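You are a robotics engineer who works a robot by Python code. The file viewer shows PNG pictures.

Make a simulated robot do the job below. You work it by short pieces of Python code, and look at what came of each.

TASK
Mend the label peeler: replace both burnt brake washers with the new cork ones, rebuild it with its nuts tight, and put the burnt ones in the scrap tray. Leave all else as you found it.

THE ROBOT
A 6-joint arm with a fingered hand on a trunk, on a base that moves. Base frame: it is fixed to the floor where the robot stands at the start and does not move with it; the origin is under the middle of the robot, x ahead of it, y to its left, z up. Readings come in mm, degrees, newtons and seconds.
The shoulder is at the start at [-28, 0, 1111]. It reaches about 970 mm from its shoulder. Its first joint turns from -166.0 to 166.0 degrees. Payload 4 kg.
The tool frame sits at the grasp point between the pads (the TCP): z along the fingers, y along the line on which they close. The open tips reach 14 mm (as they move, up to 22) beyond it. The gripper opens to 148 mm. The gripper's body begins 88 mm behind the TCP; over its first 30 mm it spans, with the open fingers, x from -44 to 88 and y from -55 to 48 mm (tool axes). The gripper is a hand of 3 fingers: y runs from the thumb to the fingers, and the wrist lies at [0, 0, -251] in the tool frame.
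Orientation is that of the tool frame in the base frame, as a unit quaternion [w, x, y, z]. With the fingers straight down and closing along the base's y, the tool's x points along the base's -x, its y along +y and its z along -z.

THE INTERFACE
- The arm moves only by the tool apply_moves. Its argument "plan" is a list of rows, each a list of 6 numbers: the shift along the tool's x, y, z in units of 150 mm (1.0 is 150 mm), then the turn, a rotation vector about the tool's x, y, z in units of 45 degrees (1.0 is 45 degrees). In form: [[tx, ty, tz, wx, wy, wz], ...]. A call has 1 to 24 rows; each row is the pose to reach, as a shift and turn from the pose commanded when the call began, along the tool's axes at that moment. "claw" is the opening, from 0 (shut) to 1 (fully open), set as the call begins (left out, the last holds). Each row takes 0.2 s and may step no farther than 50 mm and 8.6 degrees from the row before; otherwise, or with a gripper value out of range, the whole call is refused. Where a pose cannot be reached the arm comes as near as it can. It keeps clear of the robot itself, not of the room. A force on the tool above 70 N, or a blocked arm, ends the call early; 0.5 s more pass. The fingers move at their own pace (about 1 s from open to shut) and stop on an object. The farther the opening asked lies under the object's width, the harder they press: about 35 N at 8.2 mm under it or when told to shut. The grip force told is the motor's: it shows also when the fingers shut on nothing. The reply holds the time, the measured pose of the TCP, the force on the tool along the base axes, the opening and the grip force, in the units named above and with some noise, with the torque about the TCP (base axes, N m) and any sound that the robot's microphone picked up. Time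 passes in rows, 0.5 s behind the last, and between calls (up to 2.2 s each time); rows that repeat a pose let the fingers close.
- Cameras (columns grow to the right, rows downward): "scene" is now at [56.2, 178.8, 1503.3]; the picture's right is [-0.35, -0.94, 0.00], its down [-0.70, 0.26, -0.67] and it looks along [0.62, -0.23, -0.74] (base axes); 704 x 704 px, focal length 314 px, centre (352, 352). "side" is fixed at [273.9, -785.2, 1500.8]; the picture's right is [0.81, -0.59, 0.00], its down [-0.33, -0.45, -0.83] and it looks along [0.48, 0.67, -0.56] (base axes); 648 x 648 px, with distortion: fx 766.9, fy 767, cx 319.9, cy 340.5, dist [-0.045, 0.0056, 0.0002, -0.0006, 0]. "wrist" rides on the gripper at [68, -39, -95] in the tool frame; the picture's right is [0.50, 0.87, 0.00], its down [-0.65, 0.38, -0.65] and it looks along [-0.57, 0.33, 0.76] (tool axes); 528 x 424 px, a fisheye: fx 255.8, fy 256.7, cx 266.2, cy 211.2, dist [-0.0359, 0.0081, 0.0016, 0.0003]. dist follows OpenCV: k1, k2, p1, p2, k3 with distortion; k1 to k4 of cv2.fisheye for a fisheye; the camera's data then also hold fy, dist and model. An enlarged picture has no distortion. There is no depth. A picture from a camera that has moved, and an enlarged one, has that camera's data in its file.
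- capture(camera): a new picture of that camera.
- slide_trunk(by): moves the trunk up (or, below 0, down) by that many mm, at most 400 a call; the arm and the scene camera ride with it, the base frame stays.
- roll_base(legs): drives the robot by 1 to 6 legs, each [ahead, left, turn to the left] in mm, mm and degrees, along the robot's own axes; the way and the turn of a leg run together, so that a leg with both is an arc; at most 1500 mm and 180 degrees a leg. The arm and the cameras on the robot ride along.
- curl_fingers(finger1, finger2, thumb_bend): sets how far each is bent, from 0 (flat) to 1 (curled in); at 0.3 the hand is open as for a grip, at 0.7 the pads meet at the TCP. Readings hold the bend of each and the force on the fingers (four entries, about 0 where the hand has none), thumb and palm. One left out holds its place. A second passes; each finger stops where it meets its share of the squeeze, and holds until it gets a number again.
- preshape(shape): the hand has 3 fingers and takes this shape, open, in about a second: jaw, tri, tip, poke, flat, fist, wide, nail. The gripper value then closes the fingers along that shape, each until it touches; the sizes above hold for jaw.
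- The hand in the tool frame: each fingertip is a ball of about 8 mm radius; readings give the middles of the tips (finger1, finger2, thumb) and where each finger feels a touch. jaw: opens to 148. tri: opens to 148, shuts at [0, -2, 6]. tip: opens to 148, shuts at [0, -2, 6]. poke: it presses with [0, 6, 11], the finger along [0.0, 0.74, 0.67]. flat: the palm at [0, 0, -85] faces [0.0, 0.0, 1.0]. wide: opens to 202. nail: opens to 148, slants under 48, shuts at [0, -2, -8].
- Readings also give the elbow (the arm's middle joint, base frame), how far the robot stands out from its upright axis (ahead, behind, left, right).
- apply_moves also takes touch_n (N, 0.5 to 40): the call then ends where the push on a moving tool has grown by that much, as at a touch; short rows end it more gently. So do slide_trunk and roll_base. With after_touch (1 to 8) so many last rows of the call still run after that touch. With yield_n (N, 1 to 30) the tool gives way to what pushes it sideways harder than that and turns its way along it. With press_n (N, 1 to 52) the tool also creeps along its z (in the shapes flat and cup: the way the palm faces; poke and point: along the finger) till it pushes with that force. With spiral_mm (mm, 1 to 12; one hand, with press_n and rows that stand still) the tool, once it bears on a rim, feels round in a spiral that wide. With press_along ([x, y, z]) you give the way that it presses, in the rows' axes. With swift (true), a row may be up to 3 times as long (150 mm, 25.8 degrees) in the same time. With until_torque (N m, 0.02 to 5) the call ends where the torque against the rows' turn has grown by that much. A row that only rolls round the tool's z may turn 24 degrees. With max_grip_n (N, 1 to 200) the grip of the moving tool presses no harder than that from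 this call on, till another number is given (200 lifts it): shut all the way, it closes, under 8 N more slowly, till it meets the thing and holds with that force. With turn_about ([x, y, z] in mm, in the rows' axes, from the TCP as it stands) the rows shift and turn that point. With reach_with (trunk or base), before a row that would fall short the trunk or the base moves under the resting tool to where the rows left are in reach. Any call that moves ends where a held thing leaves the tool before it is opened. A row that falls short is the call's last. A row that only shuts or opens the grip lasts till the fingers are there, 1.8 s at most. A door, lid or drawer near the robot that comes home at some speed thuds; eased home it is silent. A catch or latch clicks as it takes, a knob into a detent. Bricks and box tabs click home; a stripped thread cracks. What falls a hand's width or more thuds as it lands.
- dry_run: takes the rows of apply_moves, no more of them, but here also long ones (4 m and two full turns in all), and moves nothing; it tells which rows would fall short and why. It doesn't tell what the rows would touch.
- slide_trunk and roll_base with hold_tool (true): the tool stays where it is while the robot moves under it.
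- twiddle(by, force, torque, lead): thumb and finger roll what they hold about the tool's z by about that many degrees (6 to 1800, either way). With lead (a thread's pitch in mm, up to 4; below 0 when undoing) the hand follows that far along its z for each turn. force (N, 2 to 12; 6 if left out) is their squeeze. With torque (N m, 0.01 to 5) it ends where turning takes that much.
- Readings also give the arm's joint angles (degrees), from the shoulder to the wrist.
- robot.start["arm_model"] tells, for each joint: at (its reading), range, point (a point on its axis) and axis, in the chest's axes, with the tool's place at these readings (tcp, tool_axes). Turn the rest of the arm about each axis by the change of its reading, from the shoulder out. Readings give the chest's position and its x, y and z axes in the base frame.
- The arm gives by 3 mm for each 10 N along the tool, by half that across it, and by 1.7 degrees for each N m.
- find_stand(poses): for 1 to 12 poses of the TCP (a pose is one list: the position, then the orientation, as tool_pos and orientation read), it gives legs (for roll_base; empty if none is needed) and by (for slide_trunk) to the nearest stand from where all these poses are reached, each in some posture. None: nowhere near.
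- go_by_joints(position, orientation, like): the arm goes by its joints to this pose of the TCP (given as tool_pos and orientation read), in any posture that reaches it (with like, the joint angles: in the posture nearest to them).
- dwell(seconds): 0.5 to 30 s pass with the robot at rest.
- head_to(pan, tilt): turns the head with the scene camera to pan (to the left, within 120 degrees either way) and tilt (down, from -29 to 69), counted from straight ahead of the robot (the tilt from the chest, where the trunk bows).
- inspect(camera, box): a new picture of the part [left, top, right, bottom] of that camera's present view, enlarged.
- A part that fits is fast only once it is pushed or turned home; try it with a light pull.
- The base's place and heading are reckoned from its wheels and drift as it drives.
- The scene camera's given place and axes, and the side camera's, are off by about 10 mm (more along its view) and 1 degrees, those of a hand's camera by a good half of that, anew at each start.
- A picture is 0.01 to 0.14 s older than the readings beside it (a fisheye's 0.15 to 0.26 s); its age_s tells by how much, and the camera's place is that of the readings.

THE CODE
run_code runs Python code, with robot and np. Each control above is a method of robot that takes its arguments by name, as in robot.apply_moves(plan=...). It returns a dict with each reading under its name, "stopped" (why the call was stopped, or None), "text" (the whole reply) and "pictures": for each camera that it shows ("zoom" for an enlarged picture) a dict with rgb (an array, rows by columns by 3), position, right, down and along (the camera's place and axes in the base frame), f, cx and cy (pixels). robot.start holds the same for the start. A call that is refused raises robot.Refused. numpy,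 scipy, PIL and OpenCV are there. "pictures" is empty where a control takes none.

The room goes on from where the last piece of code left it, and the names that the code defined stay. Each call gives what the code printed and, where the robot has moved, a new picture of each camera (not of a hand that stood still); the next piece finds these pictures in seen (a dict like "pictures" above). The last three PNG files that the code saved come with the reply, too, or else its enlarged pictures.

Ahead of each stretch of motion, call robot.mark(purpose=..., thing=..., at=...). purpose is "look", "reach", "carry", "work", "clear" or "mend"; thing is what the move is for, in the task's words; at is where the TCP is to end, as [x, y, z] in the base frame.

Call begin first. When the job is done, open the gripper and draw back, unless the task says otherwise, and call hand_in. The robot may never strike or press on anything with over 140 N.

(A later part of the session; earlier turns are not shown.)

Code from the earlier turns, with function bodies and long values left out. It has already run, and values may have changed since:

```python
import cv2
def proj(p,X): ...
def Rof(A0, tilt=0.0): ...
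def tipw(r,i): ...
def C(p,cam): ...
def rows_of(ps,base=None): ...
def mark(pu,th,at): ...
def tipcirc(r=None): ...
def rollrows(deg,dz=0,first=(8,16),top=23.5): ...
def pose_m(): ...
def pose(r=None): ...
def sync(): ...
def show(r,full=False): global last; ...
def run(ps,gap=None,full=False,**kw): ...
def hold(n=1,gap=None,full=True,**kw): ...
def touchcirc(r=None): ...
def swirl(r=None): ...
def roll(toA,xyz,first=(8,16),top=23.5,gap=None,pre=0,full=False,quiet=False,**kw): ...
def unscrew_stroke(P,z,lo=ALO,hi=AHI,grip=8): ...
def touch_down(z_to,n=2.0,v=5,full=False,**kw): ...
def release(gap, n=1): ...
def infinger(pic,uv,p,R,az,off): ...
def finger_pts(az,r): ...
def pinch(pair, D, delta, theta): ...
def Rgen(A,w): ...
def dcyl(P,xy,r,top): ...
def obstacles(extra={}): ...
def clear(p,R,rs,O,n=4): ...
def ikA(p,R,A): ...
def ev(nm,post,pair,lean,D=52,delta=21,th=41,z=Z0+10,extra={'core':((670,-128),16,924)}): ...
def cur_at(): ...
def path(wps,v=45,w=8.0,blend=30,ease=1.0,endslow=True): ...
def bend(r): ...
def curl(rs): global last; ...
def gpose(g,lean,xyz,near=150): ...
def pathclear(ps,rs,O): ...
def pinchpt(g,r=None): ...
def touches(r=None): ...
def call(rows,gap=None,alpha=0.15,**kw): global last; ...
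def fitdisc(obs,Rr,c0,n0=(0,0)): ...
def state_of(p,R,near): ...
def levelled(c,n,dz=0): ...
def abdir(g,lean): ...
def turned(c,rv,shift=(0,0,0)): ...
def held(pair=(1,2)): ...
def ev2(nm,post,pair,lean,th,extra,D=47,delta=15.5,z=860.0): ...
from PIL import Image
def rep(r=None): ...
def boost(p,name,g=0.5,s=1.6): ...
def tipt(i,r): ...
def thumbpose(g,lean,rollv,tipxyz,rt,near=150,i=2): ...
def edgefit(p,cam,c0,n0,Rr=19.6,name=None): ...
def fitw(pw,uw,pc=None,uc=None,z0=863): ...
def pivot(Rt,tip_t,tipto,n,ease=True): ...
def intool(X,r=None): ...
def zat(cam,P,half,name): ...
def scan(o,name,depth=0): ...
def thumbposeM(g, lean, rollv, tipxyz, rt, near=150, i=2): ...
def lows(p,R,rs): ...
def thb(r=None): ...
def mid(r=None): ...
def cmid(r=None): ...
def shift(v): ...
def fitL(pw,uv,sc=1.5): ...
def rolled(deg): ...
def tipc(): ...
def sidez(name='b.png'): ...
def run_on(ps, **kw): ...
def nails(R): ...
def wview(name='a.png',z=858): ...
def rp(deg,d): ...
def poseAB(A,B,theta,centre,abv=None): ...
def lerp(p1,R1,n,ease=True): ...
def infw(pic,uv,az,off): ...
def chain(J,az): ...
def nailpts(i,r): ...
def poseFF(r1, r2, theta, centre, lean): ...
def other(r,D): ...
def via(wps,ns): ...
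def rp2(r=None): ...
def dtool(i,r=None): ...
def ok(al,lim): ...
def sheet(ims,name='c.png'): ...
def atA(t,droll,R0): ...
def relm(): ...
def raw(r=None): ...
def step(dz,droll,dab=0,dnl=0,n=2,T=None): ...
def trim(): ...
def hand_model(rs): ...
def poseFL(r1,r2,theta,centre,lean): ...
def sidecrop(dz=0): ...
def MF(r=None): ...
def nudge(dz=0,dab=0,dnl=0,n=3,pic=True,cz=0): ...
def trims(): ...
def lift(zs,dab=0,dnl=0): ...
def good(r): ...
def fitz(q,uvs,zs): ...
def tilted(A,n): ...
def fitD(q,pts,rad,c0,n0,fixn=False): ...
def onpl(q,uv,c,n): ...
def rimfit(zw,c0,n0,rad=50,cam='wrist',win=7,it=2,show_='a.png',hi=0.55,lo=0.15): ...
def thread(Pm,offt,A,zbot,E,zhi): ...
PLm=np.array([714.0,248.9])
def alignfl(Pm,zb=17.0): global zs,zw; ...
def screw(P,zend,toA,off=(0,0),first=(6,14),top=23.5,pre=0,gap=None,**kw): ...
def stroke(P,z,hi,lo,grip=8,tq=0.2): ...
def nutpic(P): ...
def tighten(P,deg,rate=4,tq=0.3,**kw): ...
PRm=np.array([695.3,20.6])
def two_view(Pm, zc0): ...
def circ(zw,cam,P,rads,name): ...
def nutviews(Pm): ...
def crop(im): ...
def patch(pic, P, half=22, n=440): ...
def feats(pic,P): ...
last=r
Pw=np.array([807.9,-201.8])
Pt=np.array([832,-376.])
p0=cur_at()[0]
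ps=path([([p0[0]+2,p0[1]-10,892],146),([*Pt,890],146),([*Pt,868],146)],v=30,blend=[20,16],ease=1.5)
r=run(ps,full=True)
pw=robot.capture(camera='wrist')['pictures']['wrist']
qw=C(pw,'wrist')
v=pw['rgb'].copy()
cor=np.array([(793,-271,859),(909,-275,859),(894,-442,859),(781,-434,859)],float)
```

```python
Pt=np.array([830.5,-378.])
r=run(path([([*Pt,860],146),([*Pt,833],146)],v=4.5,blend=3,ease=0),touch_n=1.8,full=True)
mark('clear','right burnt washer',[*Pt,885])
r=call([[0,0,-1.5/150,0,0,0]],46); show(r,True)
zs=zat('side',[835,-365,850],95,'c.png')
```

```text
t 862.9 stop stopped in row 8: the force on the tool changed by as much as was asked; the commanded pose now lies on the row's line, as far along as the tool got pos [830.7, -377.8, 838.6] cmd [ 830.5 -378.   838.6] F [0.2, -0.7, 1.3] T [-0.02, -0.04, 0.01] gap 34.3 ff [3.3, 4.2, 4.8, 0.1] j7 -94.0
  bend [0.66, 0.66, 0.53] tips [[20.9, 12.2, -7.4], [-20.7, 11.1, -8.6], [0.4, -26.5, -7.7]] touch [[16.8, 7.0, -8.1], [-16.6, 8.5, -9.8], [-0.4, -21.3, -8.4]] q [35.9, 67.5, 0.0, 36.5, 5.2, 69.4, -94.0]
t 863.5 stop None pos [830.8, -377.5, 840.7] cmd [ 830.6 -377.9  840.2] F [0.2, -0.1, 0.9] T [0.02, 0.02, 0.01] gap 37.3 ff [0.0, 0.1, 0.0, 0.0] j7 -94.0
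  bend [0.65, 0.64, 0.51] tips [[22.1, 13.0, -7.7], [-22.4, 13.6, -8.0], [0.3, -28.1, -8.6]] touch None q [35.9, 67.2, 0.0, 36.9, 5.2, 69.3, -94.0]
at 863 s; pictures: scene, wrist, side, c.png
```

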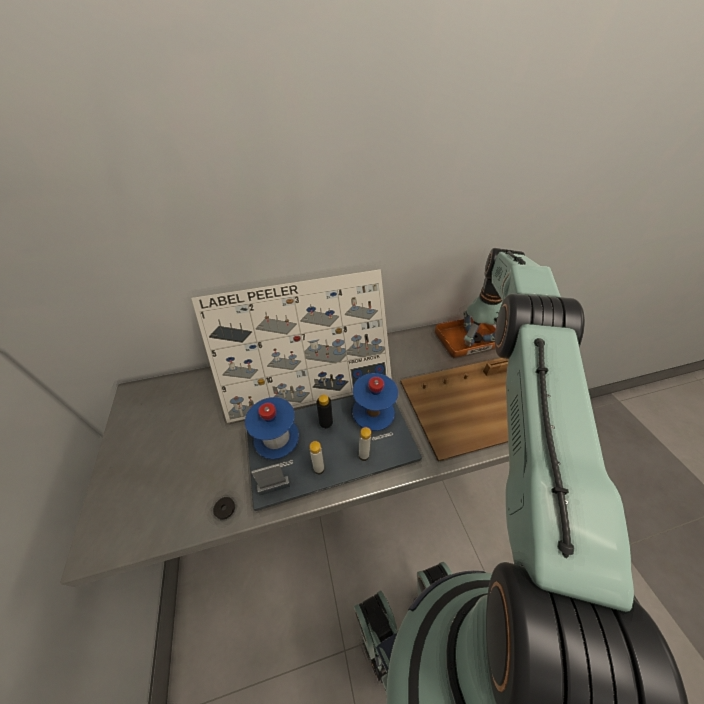

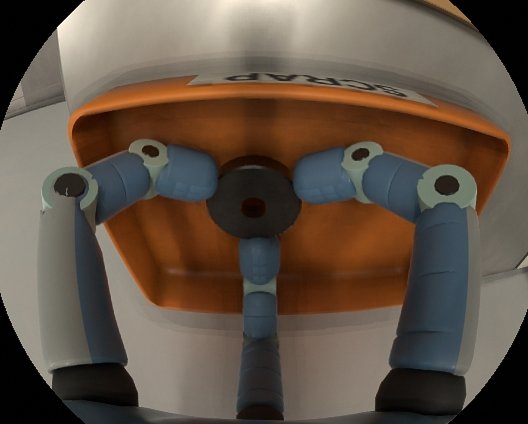

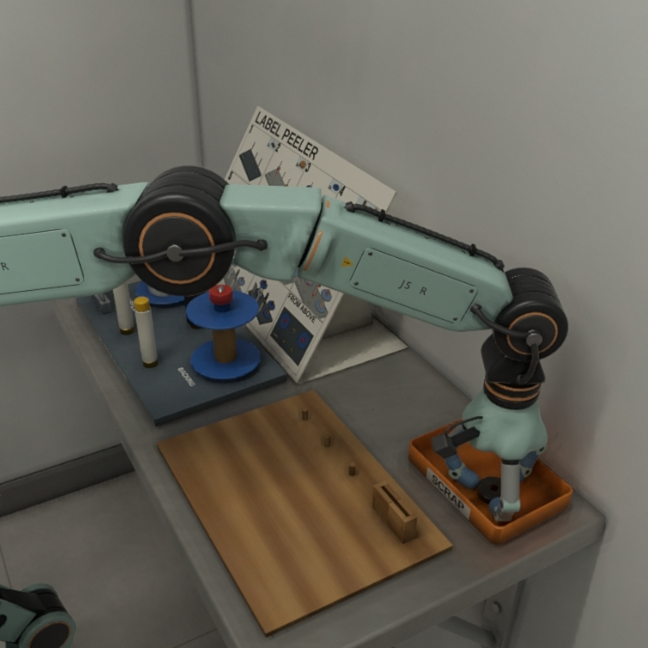

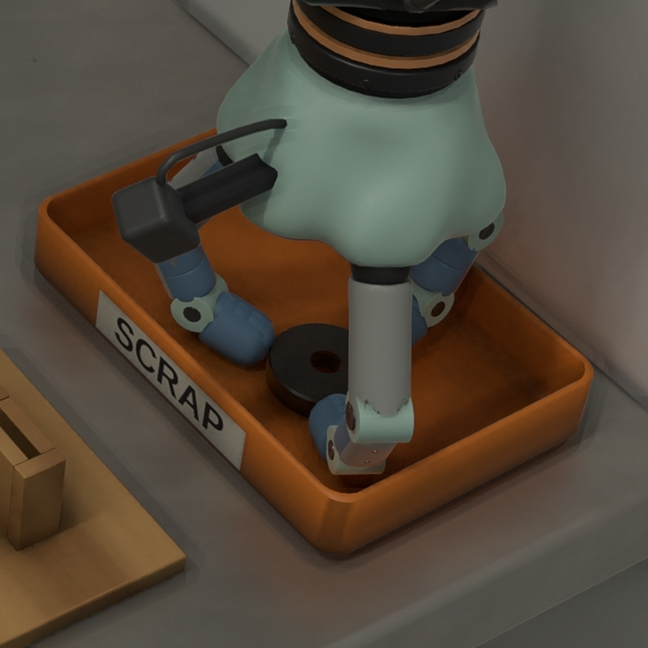

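```python
O=obstacles({'R':(tuple(PRm),50,946),'Rn':(tuple(PRm),16,980),'L':(tuple(PLm),50,946),'Ln':(tuple(PLm),16,980),'blk':((703,-345),35,885)})
p0=cur_at()[0]
ps=path([([p0[0],p0[1],905],146),([690,-110,1022],146),([615,345,1018],146),([612,380,925],146),([612,380,872],146)],v=46,blend=[30,70,45,25])
print(len(ps),pathclear(ps,[32,32,32],O), clear(np.array([612,380,845]),Rof(146),[36,36,36],O))
mark('reach','left burnt washer',[612,380,872])
r=run_on(ps)
zw=zat('wrist',[612,380,840],70,'b.png'); circ(zw,'wrist',[612,380,842.5],(19.6,5),'b.png')
```

```text
23 (21.8, 'palm', 'plate', 22) [(19.0, 'palm', 'plate'), (30.9, 'f2', 'plate'), (43.7, 'wrist', 'plate'), (64.6, 'palm', 'L')]
t 868.6 stop None pos [612.6, 382.2, 869.6] cmd [612.1 380.3 871.6] F [0.8, -0.4, 1.0] T [0.0, -0.02, 0.0] gap 47.4 ff [0.1, 0.1, 0.0, 0.1] j7 -3.4
at 869 s; pictures: scene, wrist, side, b.png
```

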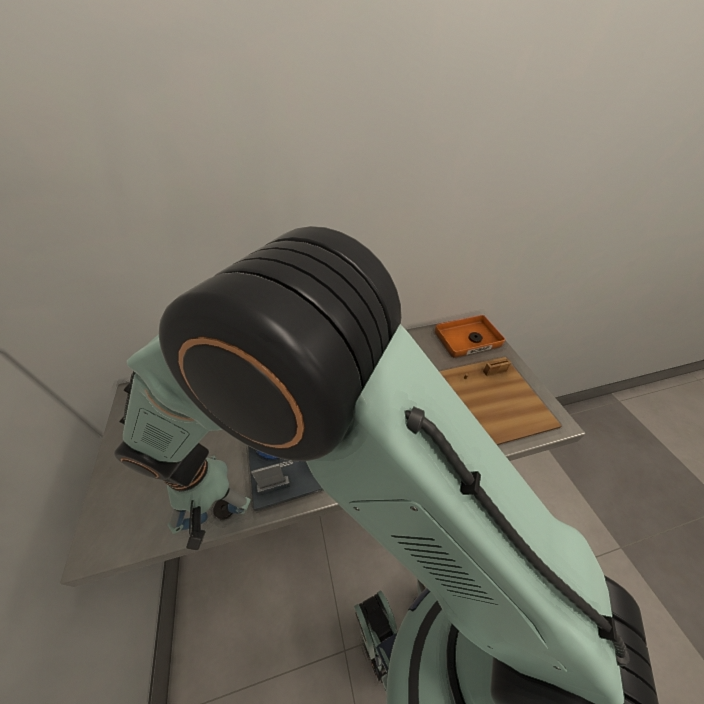

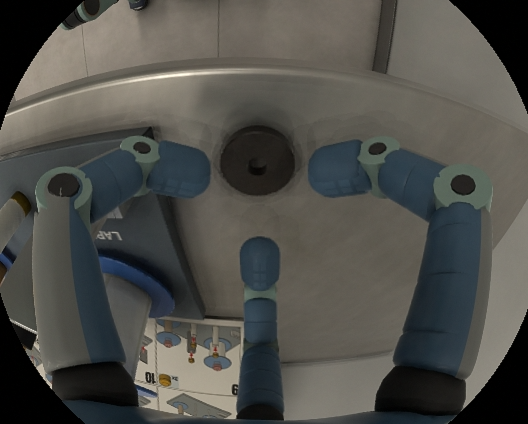

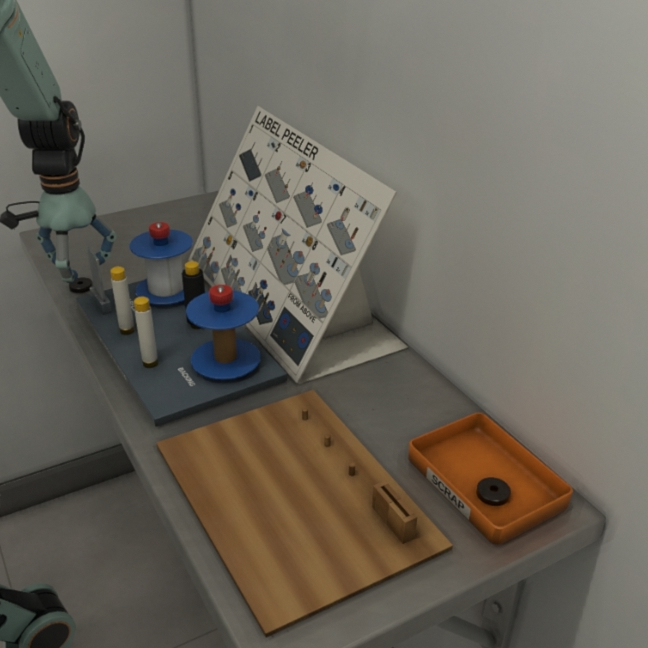

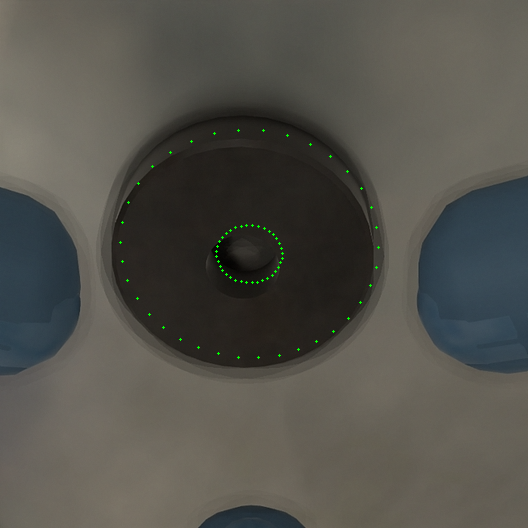

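```python
Pw=np.array([613.9,377.8])
mark('reach','left burnt washer',[*Pw,836])
r=run(path([([*Pw,857],146),([*Pw,845],146)],v=15,blend=5))
r=touch_down(831,n=2,v=3,full=True)
```

```text
t 869.6 stop None pos [613.7, 378.3, 843.5] cmd [613.9 377.9 844.8] F [0.7, 0.3, 0.3] T [-0.04, 0.02, -0.01] gap 47.4 ff [0.1, 0.1, 0.0, 0.0] j7 -3.2
t 871.1 stop stopped in row 5: the force on the tool changed by as much as was asked; the commanded pose now lies on the row's line, as far along as the tool got pos [613.6, 377.5, 835.2] cmd [613.9 377.9 835.2] F [-0.3, -0.2, 2.0] T [0.0, 0.0, 0.05] gap 47.5 ff [0.9, 0.1, 0.0, 0.0] j7 -3.1
  bend [0.61, 0.62, 0.5] tips [[26.8, 16.2, -7.7], [-26.7, 15.6, -7.7], [0.2, -31.4, -7.7]] touch [[24.3, 13.7, -0.2], None, None] q [-44.0, 36.4, 0.0, 106.6, -11.3, 31.5, -3.1]
at 871 s; pictures: scene, wrist, side
```

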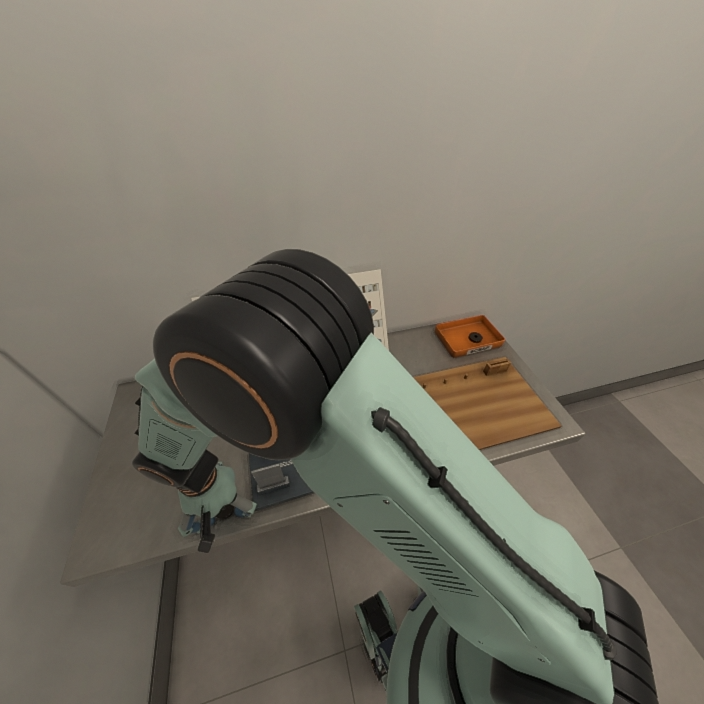

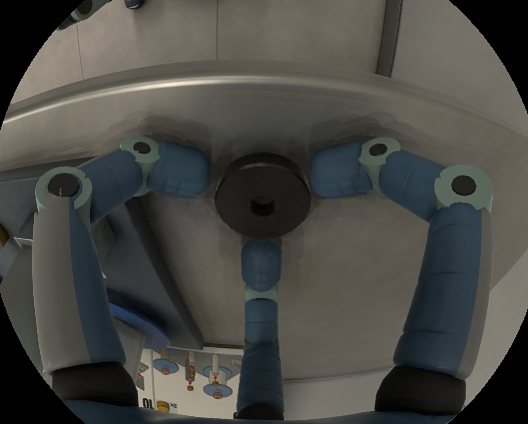

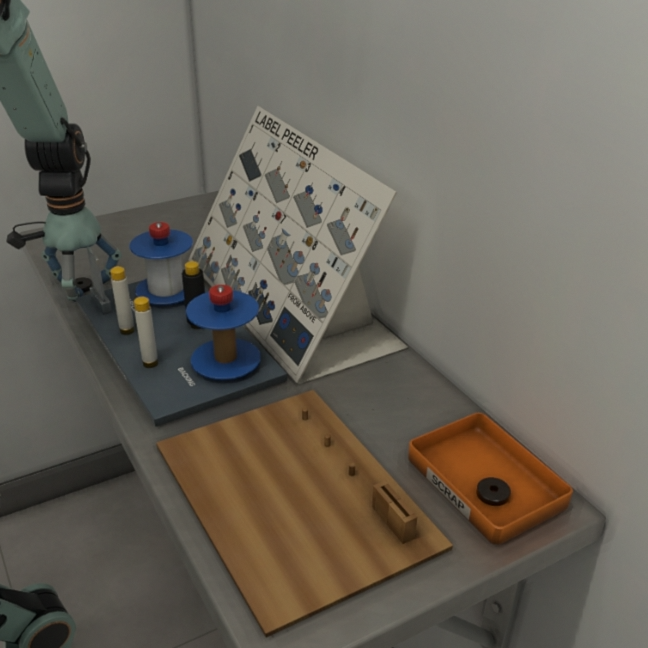

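```python
r=hold(3,gap=0,max_grip_n=5,press_n=3)
if min(r['finger forces'][i] for i in (0,1,4))<2: r=hold(2,gap=0,max_grip_n=5,press_n=3)
p0=cur_at()[0]
mark('carry','left burnt washer',[835,-328,846])
r=run([(p0+[0,0,d],Rof(146)) for d in (4,11,19,27,35)],full=True)
zw=zat('wrist',last['tool_pos'],80,'b.png')
zs=zat('side',[835,-365,850],95,'c.png'); circ(zs,'side',[831,-379,846.5],(19.6,5),'c.png')
```

```text
t 873.1 stop None pos [613.9, 377.8, 833.0] cmd [613.9 377.8 833. ] F [-0.3, 0.3, 3.1] T [-0.05, 0.01, 0.02] gap 35.3 ff [4.9, 4.3, 5.9, 0.1] j7 -3.0
  bend [0.66, 0.66, 0.53] tips [[21.0, 12.2, -9.2], [-20.8, 12.4, -8.8], [0.2, -26.9, -9.3]] touch [[17.0, 9.1, -8.1], [-18.1, 8.2, -8.5], [1.7, -22.3, -6.8]] q [-44.0, 36.5, 0.0, 106.6, -11.4, 31.5, -3.0]
t 874.6 stop None pos [614.2, 377.8, 867.4] cmd [613.9 377.8 867.9] F [-0.6, -0.1, 0.3] T [0.0, -0.04, -0.05] gap 35.5 ff [4.1, 3.9, 4.1, 0.0] j7 -3.4
  bend [0.66, 0.66, 0.53] tips [[21.0, 12.2, -9.2], [-20.8, 12.4, -8.8], [0.0, -26.4, -8.5]] touch [[16.3, 8.1, -9.3], [-16.8, 8.4, -9.6], [1.4, -20.5, -7.6]] q [-44.4, 32.5, 0.0, 106.8, -10.3, 35.2, -3.4]
at 875 s; pictures: scene, wrist, side, b.png, c.png
```

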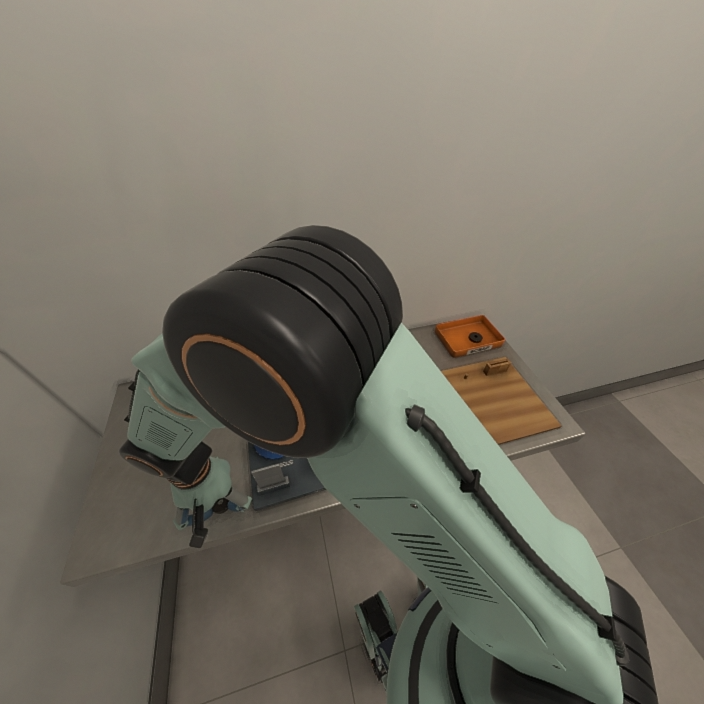

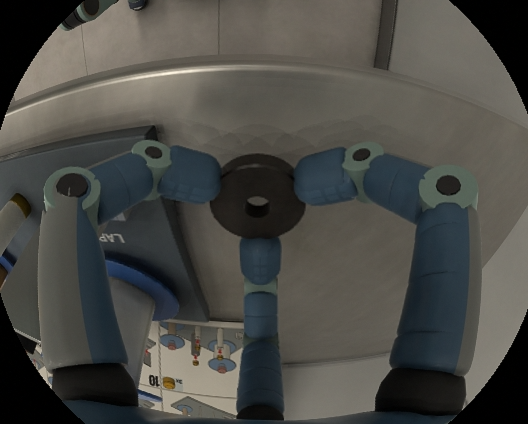

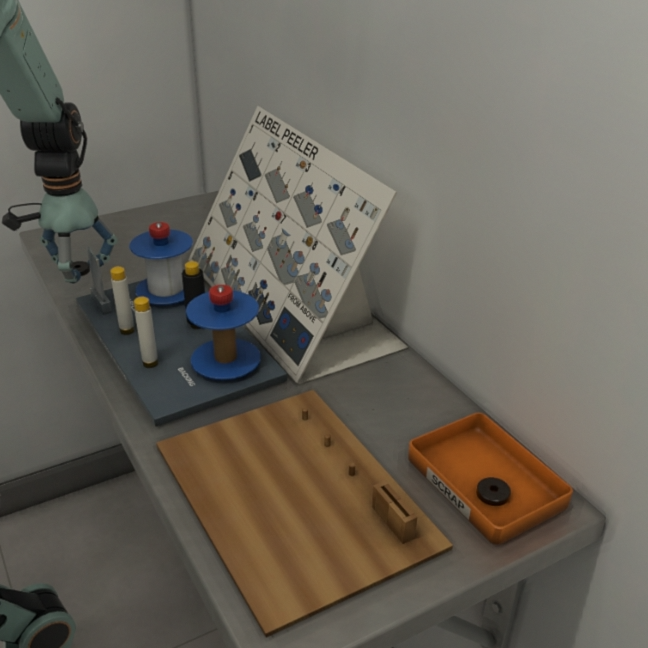

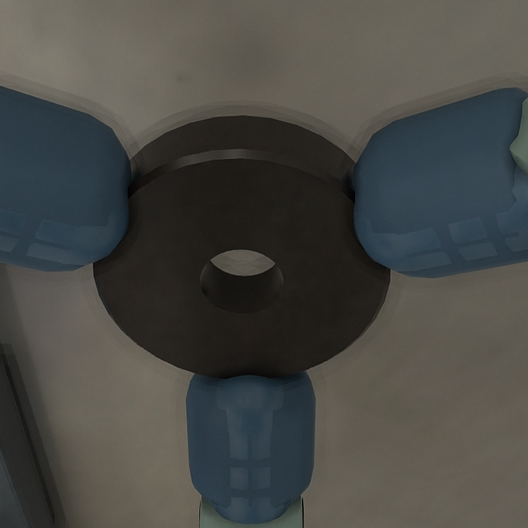

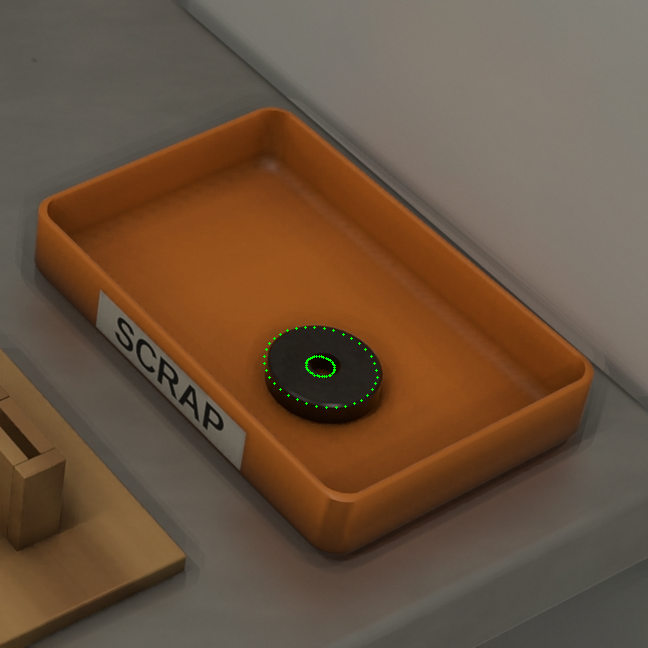

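```python
Pt=np.array([837,-330.5])
mark('carry','left burnt washer',[*Pt,843])
p0=cur_at()[0]
ps=path([([p0[0],p0[1],940],146),([618,345,1016],146),([690,-90,1018],146),([*Pt,905],146),([*Pt,864],146)],v=40,blend=[25,45,80,28],ease=2)
print(len(ps),pathclear(ps,[28,28,28],O))
r=run(ps,full=True)
zs=zat('side',[835,-365,850],95,'c.png')
```

```text
26 (22.0, 'f1', 'Rn', 12)
t 880.6 stop None pos [836.6, -331.0, 864.3] cmd [ 836.9 -330.6  864. ] F [-0.4, 0.3, 0.4] T [0.02, 0.02, 0.01] gap 34.6 ff [3.5, 3.4, 3.8, 0.0] j7 -90.5
  bend [0.66, 0.66, 0.53] tips [[21.2, 12.2, -8.6], [-20.9, 11.7, -9.5], [0.0, -26.4, -8.5]] touch [[16.9, 7.2, -8.0], [-17.2, 8.2, -9.5], [0.6, -20.3, -8.2]] q [32.7, 58.6, 0.0, 50.2, 4.9, 64.1, -90.5]
at 881 s; pictures: scene, wrist, side, c.png
```

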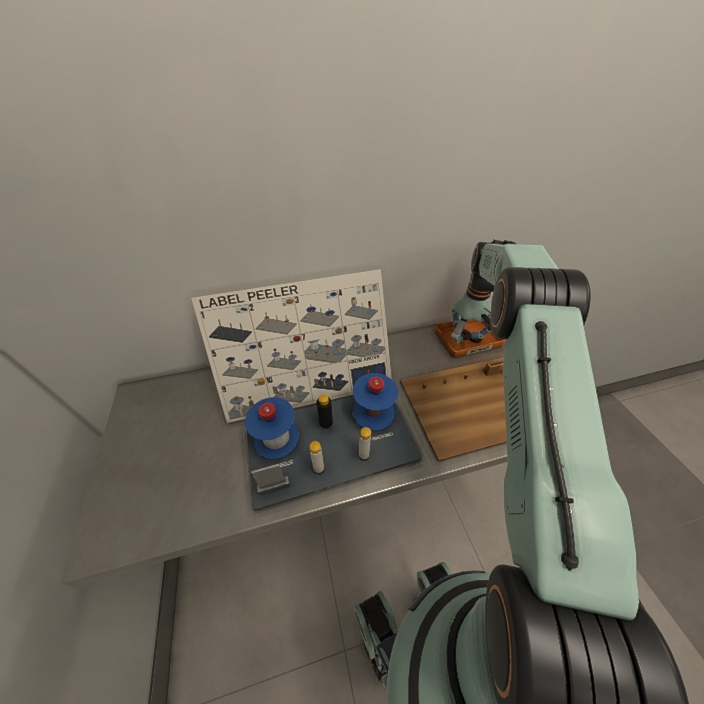

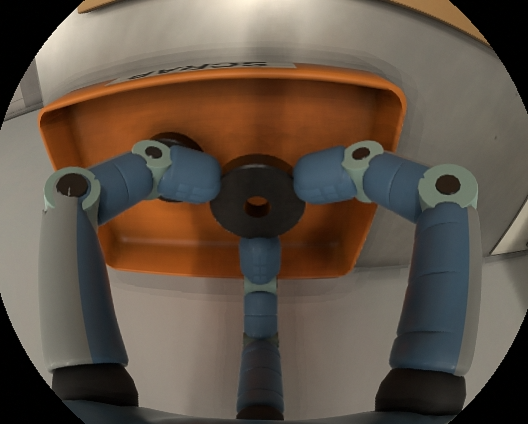

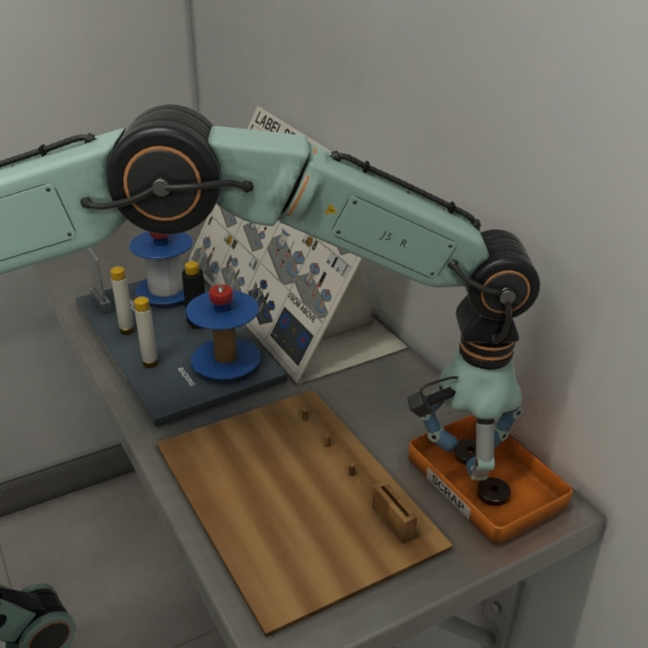

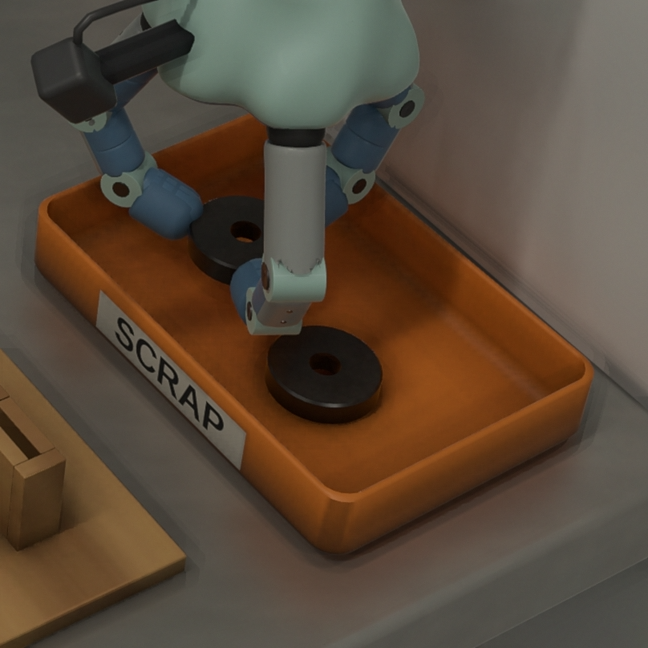

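```python
r=run(path([([*Pt,840.5],146)],v=4.5,ease=0),touch_n=1.8,full=True)
mark('clear','left burnt washer',[640,-270,1060])
r=call([[0,0,-1.5/150,0,0,0]],45); show(r,True)
zs=zat('side',[835,-365,850],95,'c.png')
```

```text
t 882.2 stop None pos [835.1, -331.5, 840.0] cmd [ 836.7 -330.6  840.4] F [-0.2, 0.0, -1.2] T [-0.03, 0.04, -0.02] gap 34.6 ff [3.5, 3.2, 4.0, 0.0] j7 -90.6
  bend [0.66, 0.66, 0.53] tips [[21.2, 12.2, -8.6], [-20.9, 11.7, -9.5], [0.0, -26.4, -8.5]] touch [[17.2, 7.3, -8.2], [-17.0, 8.5, -9.2], [1.4, -20.3, -8.4]] q [32.5, 60.5, 0.0, 50.5, 5.0, 62.0, -90.6]
t 882.8 stop None pos [834.9, -331.6, 841.3] cmd [ 836.4 -330.8  841.8] F [-0.4, 0.2, -0.7] T [-0.02, -0.01, -0.02] gap 37.3 ff [0.0, 0.0, 0.1, 0.0] j7 -90.6
  bend [0.64, 0.64, 0.52] tips [[22.4, 13.2, -7.8], [-23.5, 12.7, -8.4], [0.2, -28.3, -7.5]] touch None q [32.6, 60.3, 0.0, 50.6, 5.0, 62.0, -90.6]
at 883 s; pictures: scene, wrist, side, c.png
```

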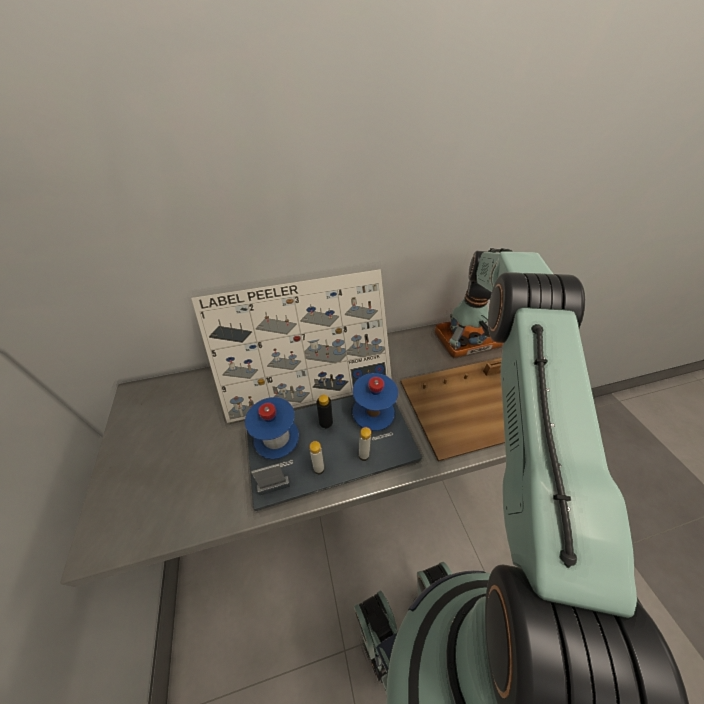

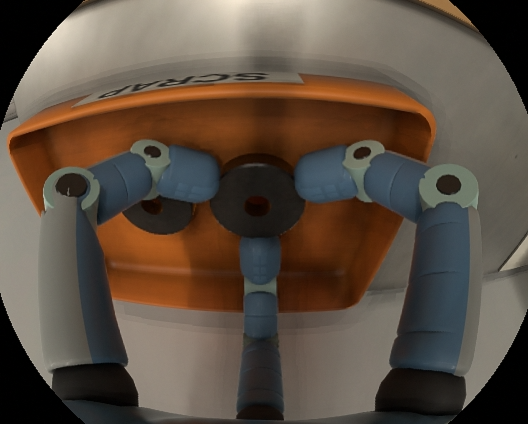

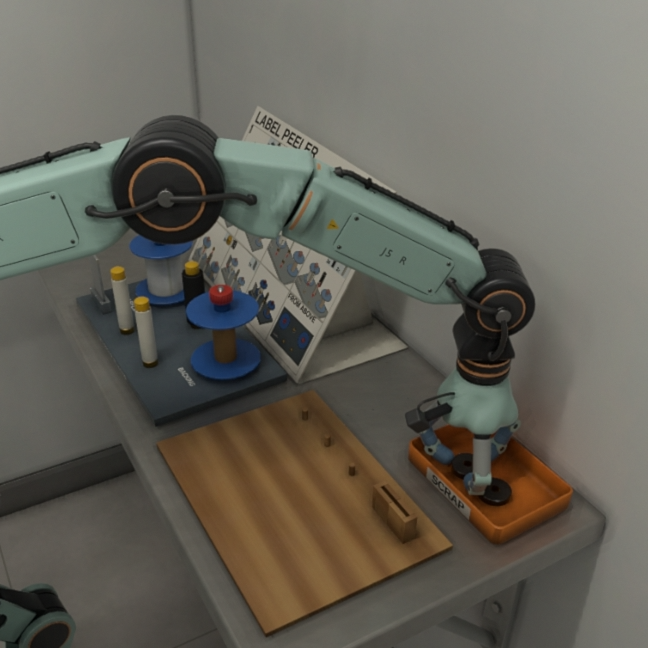

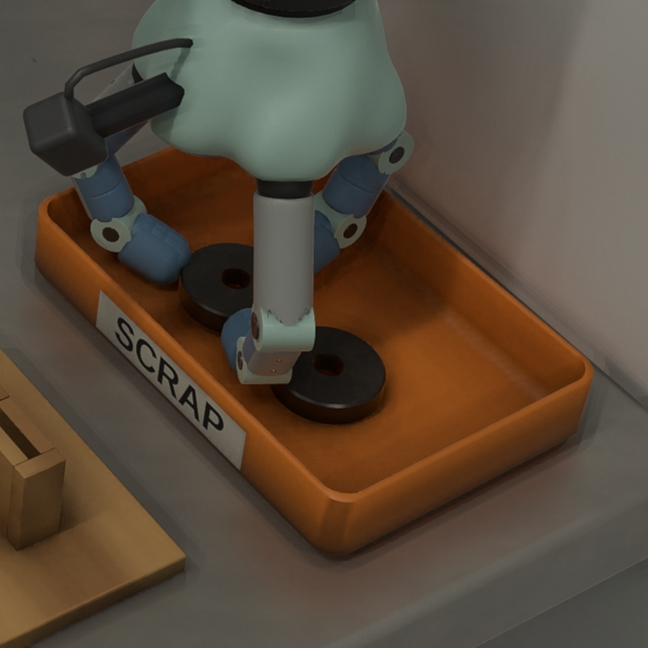

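```python
p0=cur_at()[0]
mark('clear','scrap tray',[560,-330,1090])
ps=path([([p0[0],p0[1],925],146),([560,-330,1090],146)],v=44,blend=[40])
r=run_on(ps[:3]); r=run(ps[3:],gap=148,full=True)
z1=zat('side',[680,140,900],125,'a.png')
z2=zat('scene',[680,140,900],105,'b.png')
def side_by(cam):
    a=robot.start['pictures'][cam]['rgb']; b=robot.capture(camera=cam)['pictures'][cam]['rgb']; return np.hstack([a,b])
Image.fromarray(side_by('side')).save('c.png')
```

```text
t 883.9 stop None pos [813.0, -330.5, 934.0] cmd [ 814.7 -330.7  935.6] F [0.4, 0.1, -0.2] T [-0.02, -0.01, -0.02] gap 46.9 ff [0.0, 0.0, 0.1, 0.0] j7 -91.9
t 886.0 stop None pos [558.8, -331.1, 1089.3] cmd [ 559.8 -330.2 1089.9] F [0.5, 0.5, 0.1] T [0.0, 0.0, -0.02] gap 147.5 ff [0.0, 0.0, 0.0, 0.1] j7 -113.1
  bend [0.3, 0.3, 0.3] tips [[70.8, 41.2, 6.0], [-70.9, 41.0, 5.5], [0.4, -82.0, 5.7]] touch None q [54.2, 12.3, 0.0, 98.7, 7.5, 64.1, -113.1]
at 886 s; pictures: scene, wrist, side, a.png, b.png, c.png
```

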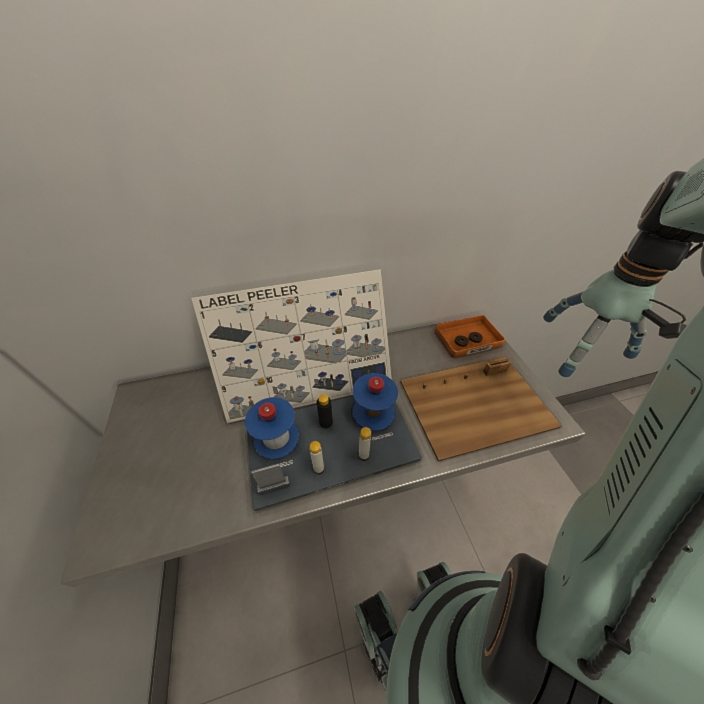

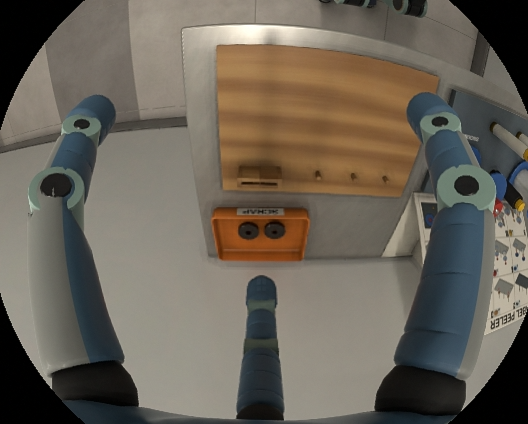

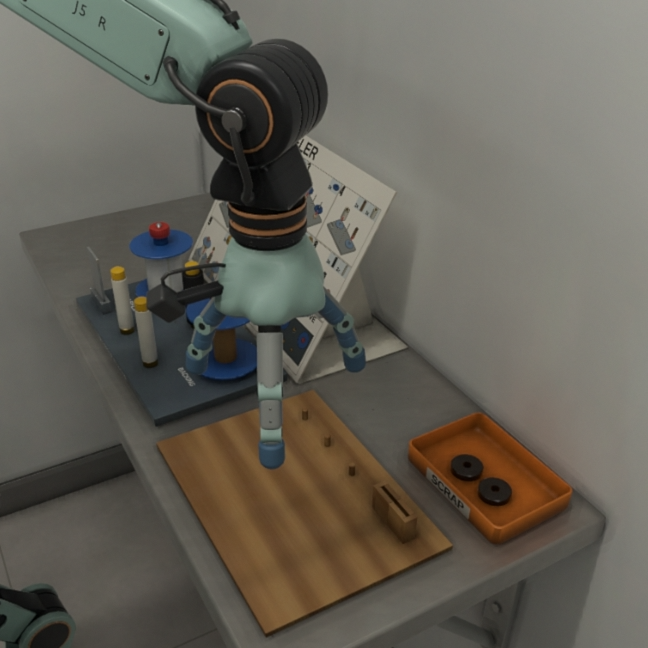

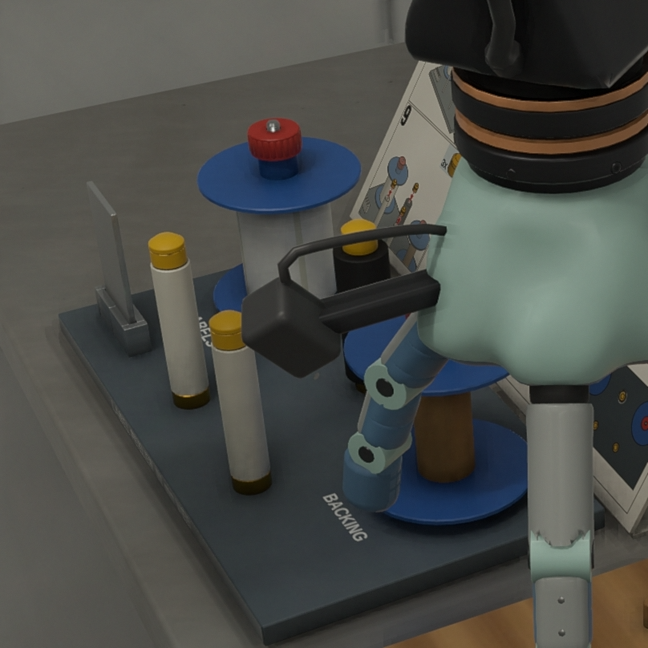

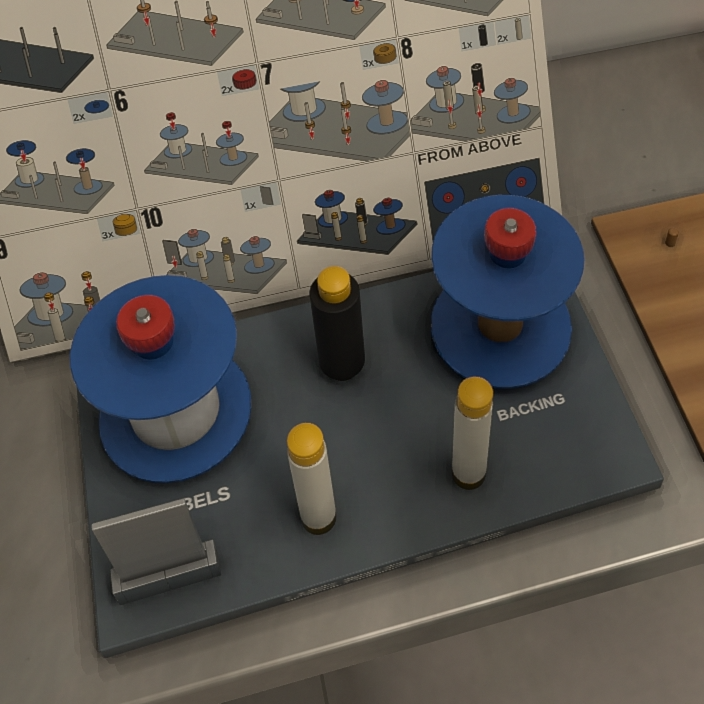

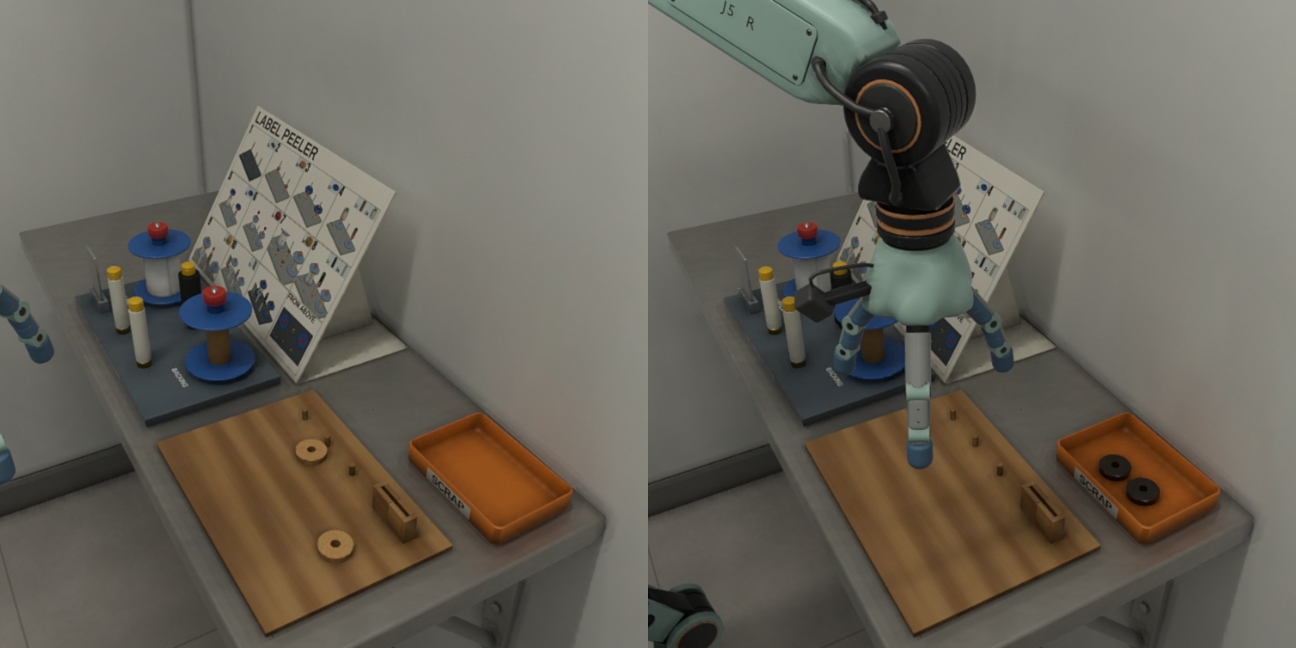

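Request:
hand_in()

```text
Handed in.
```

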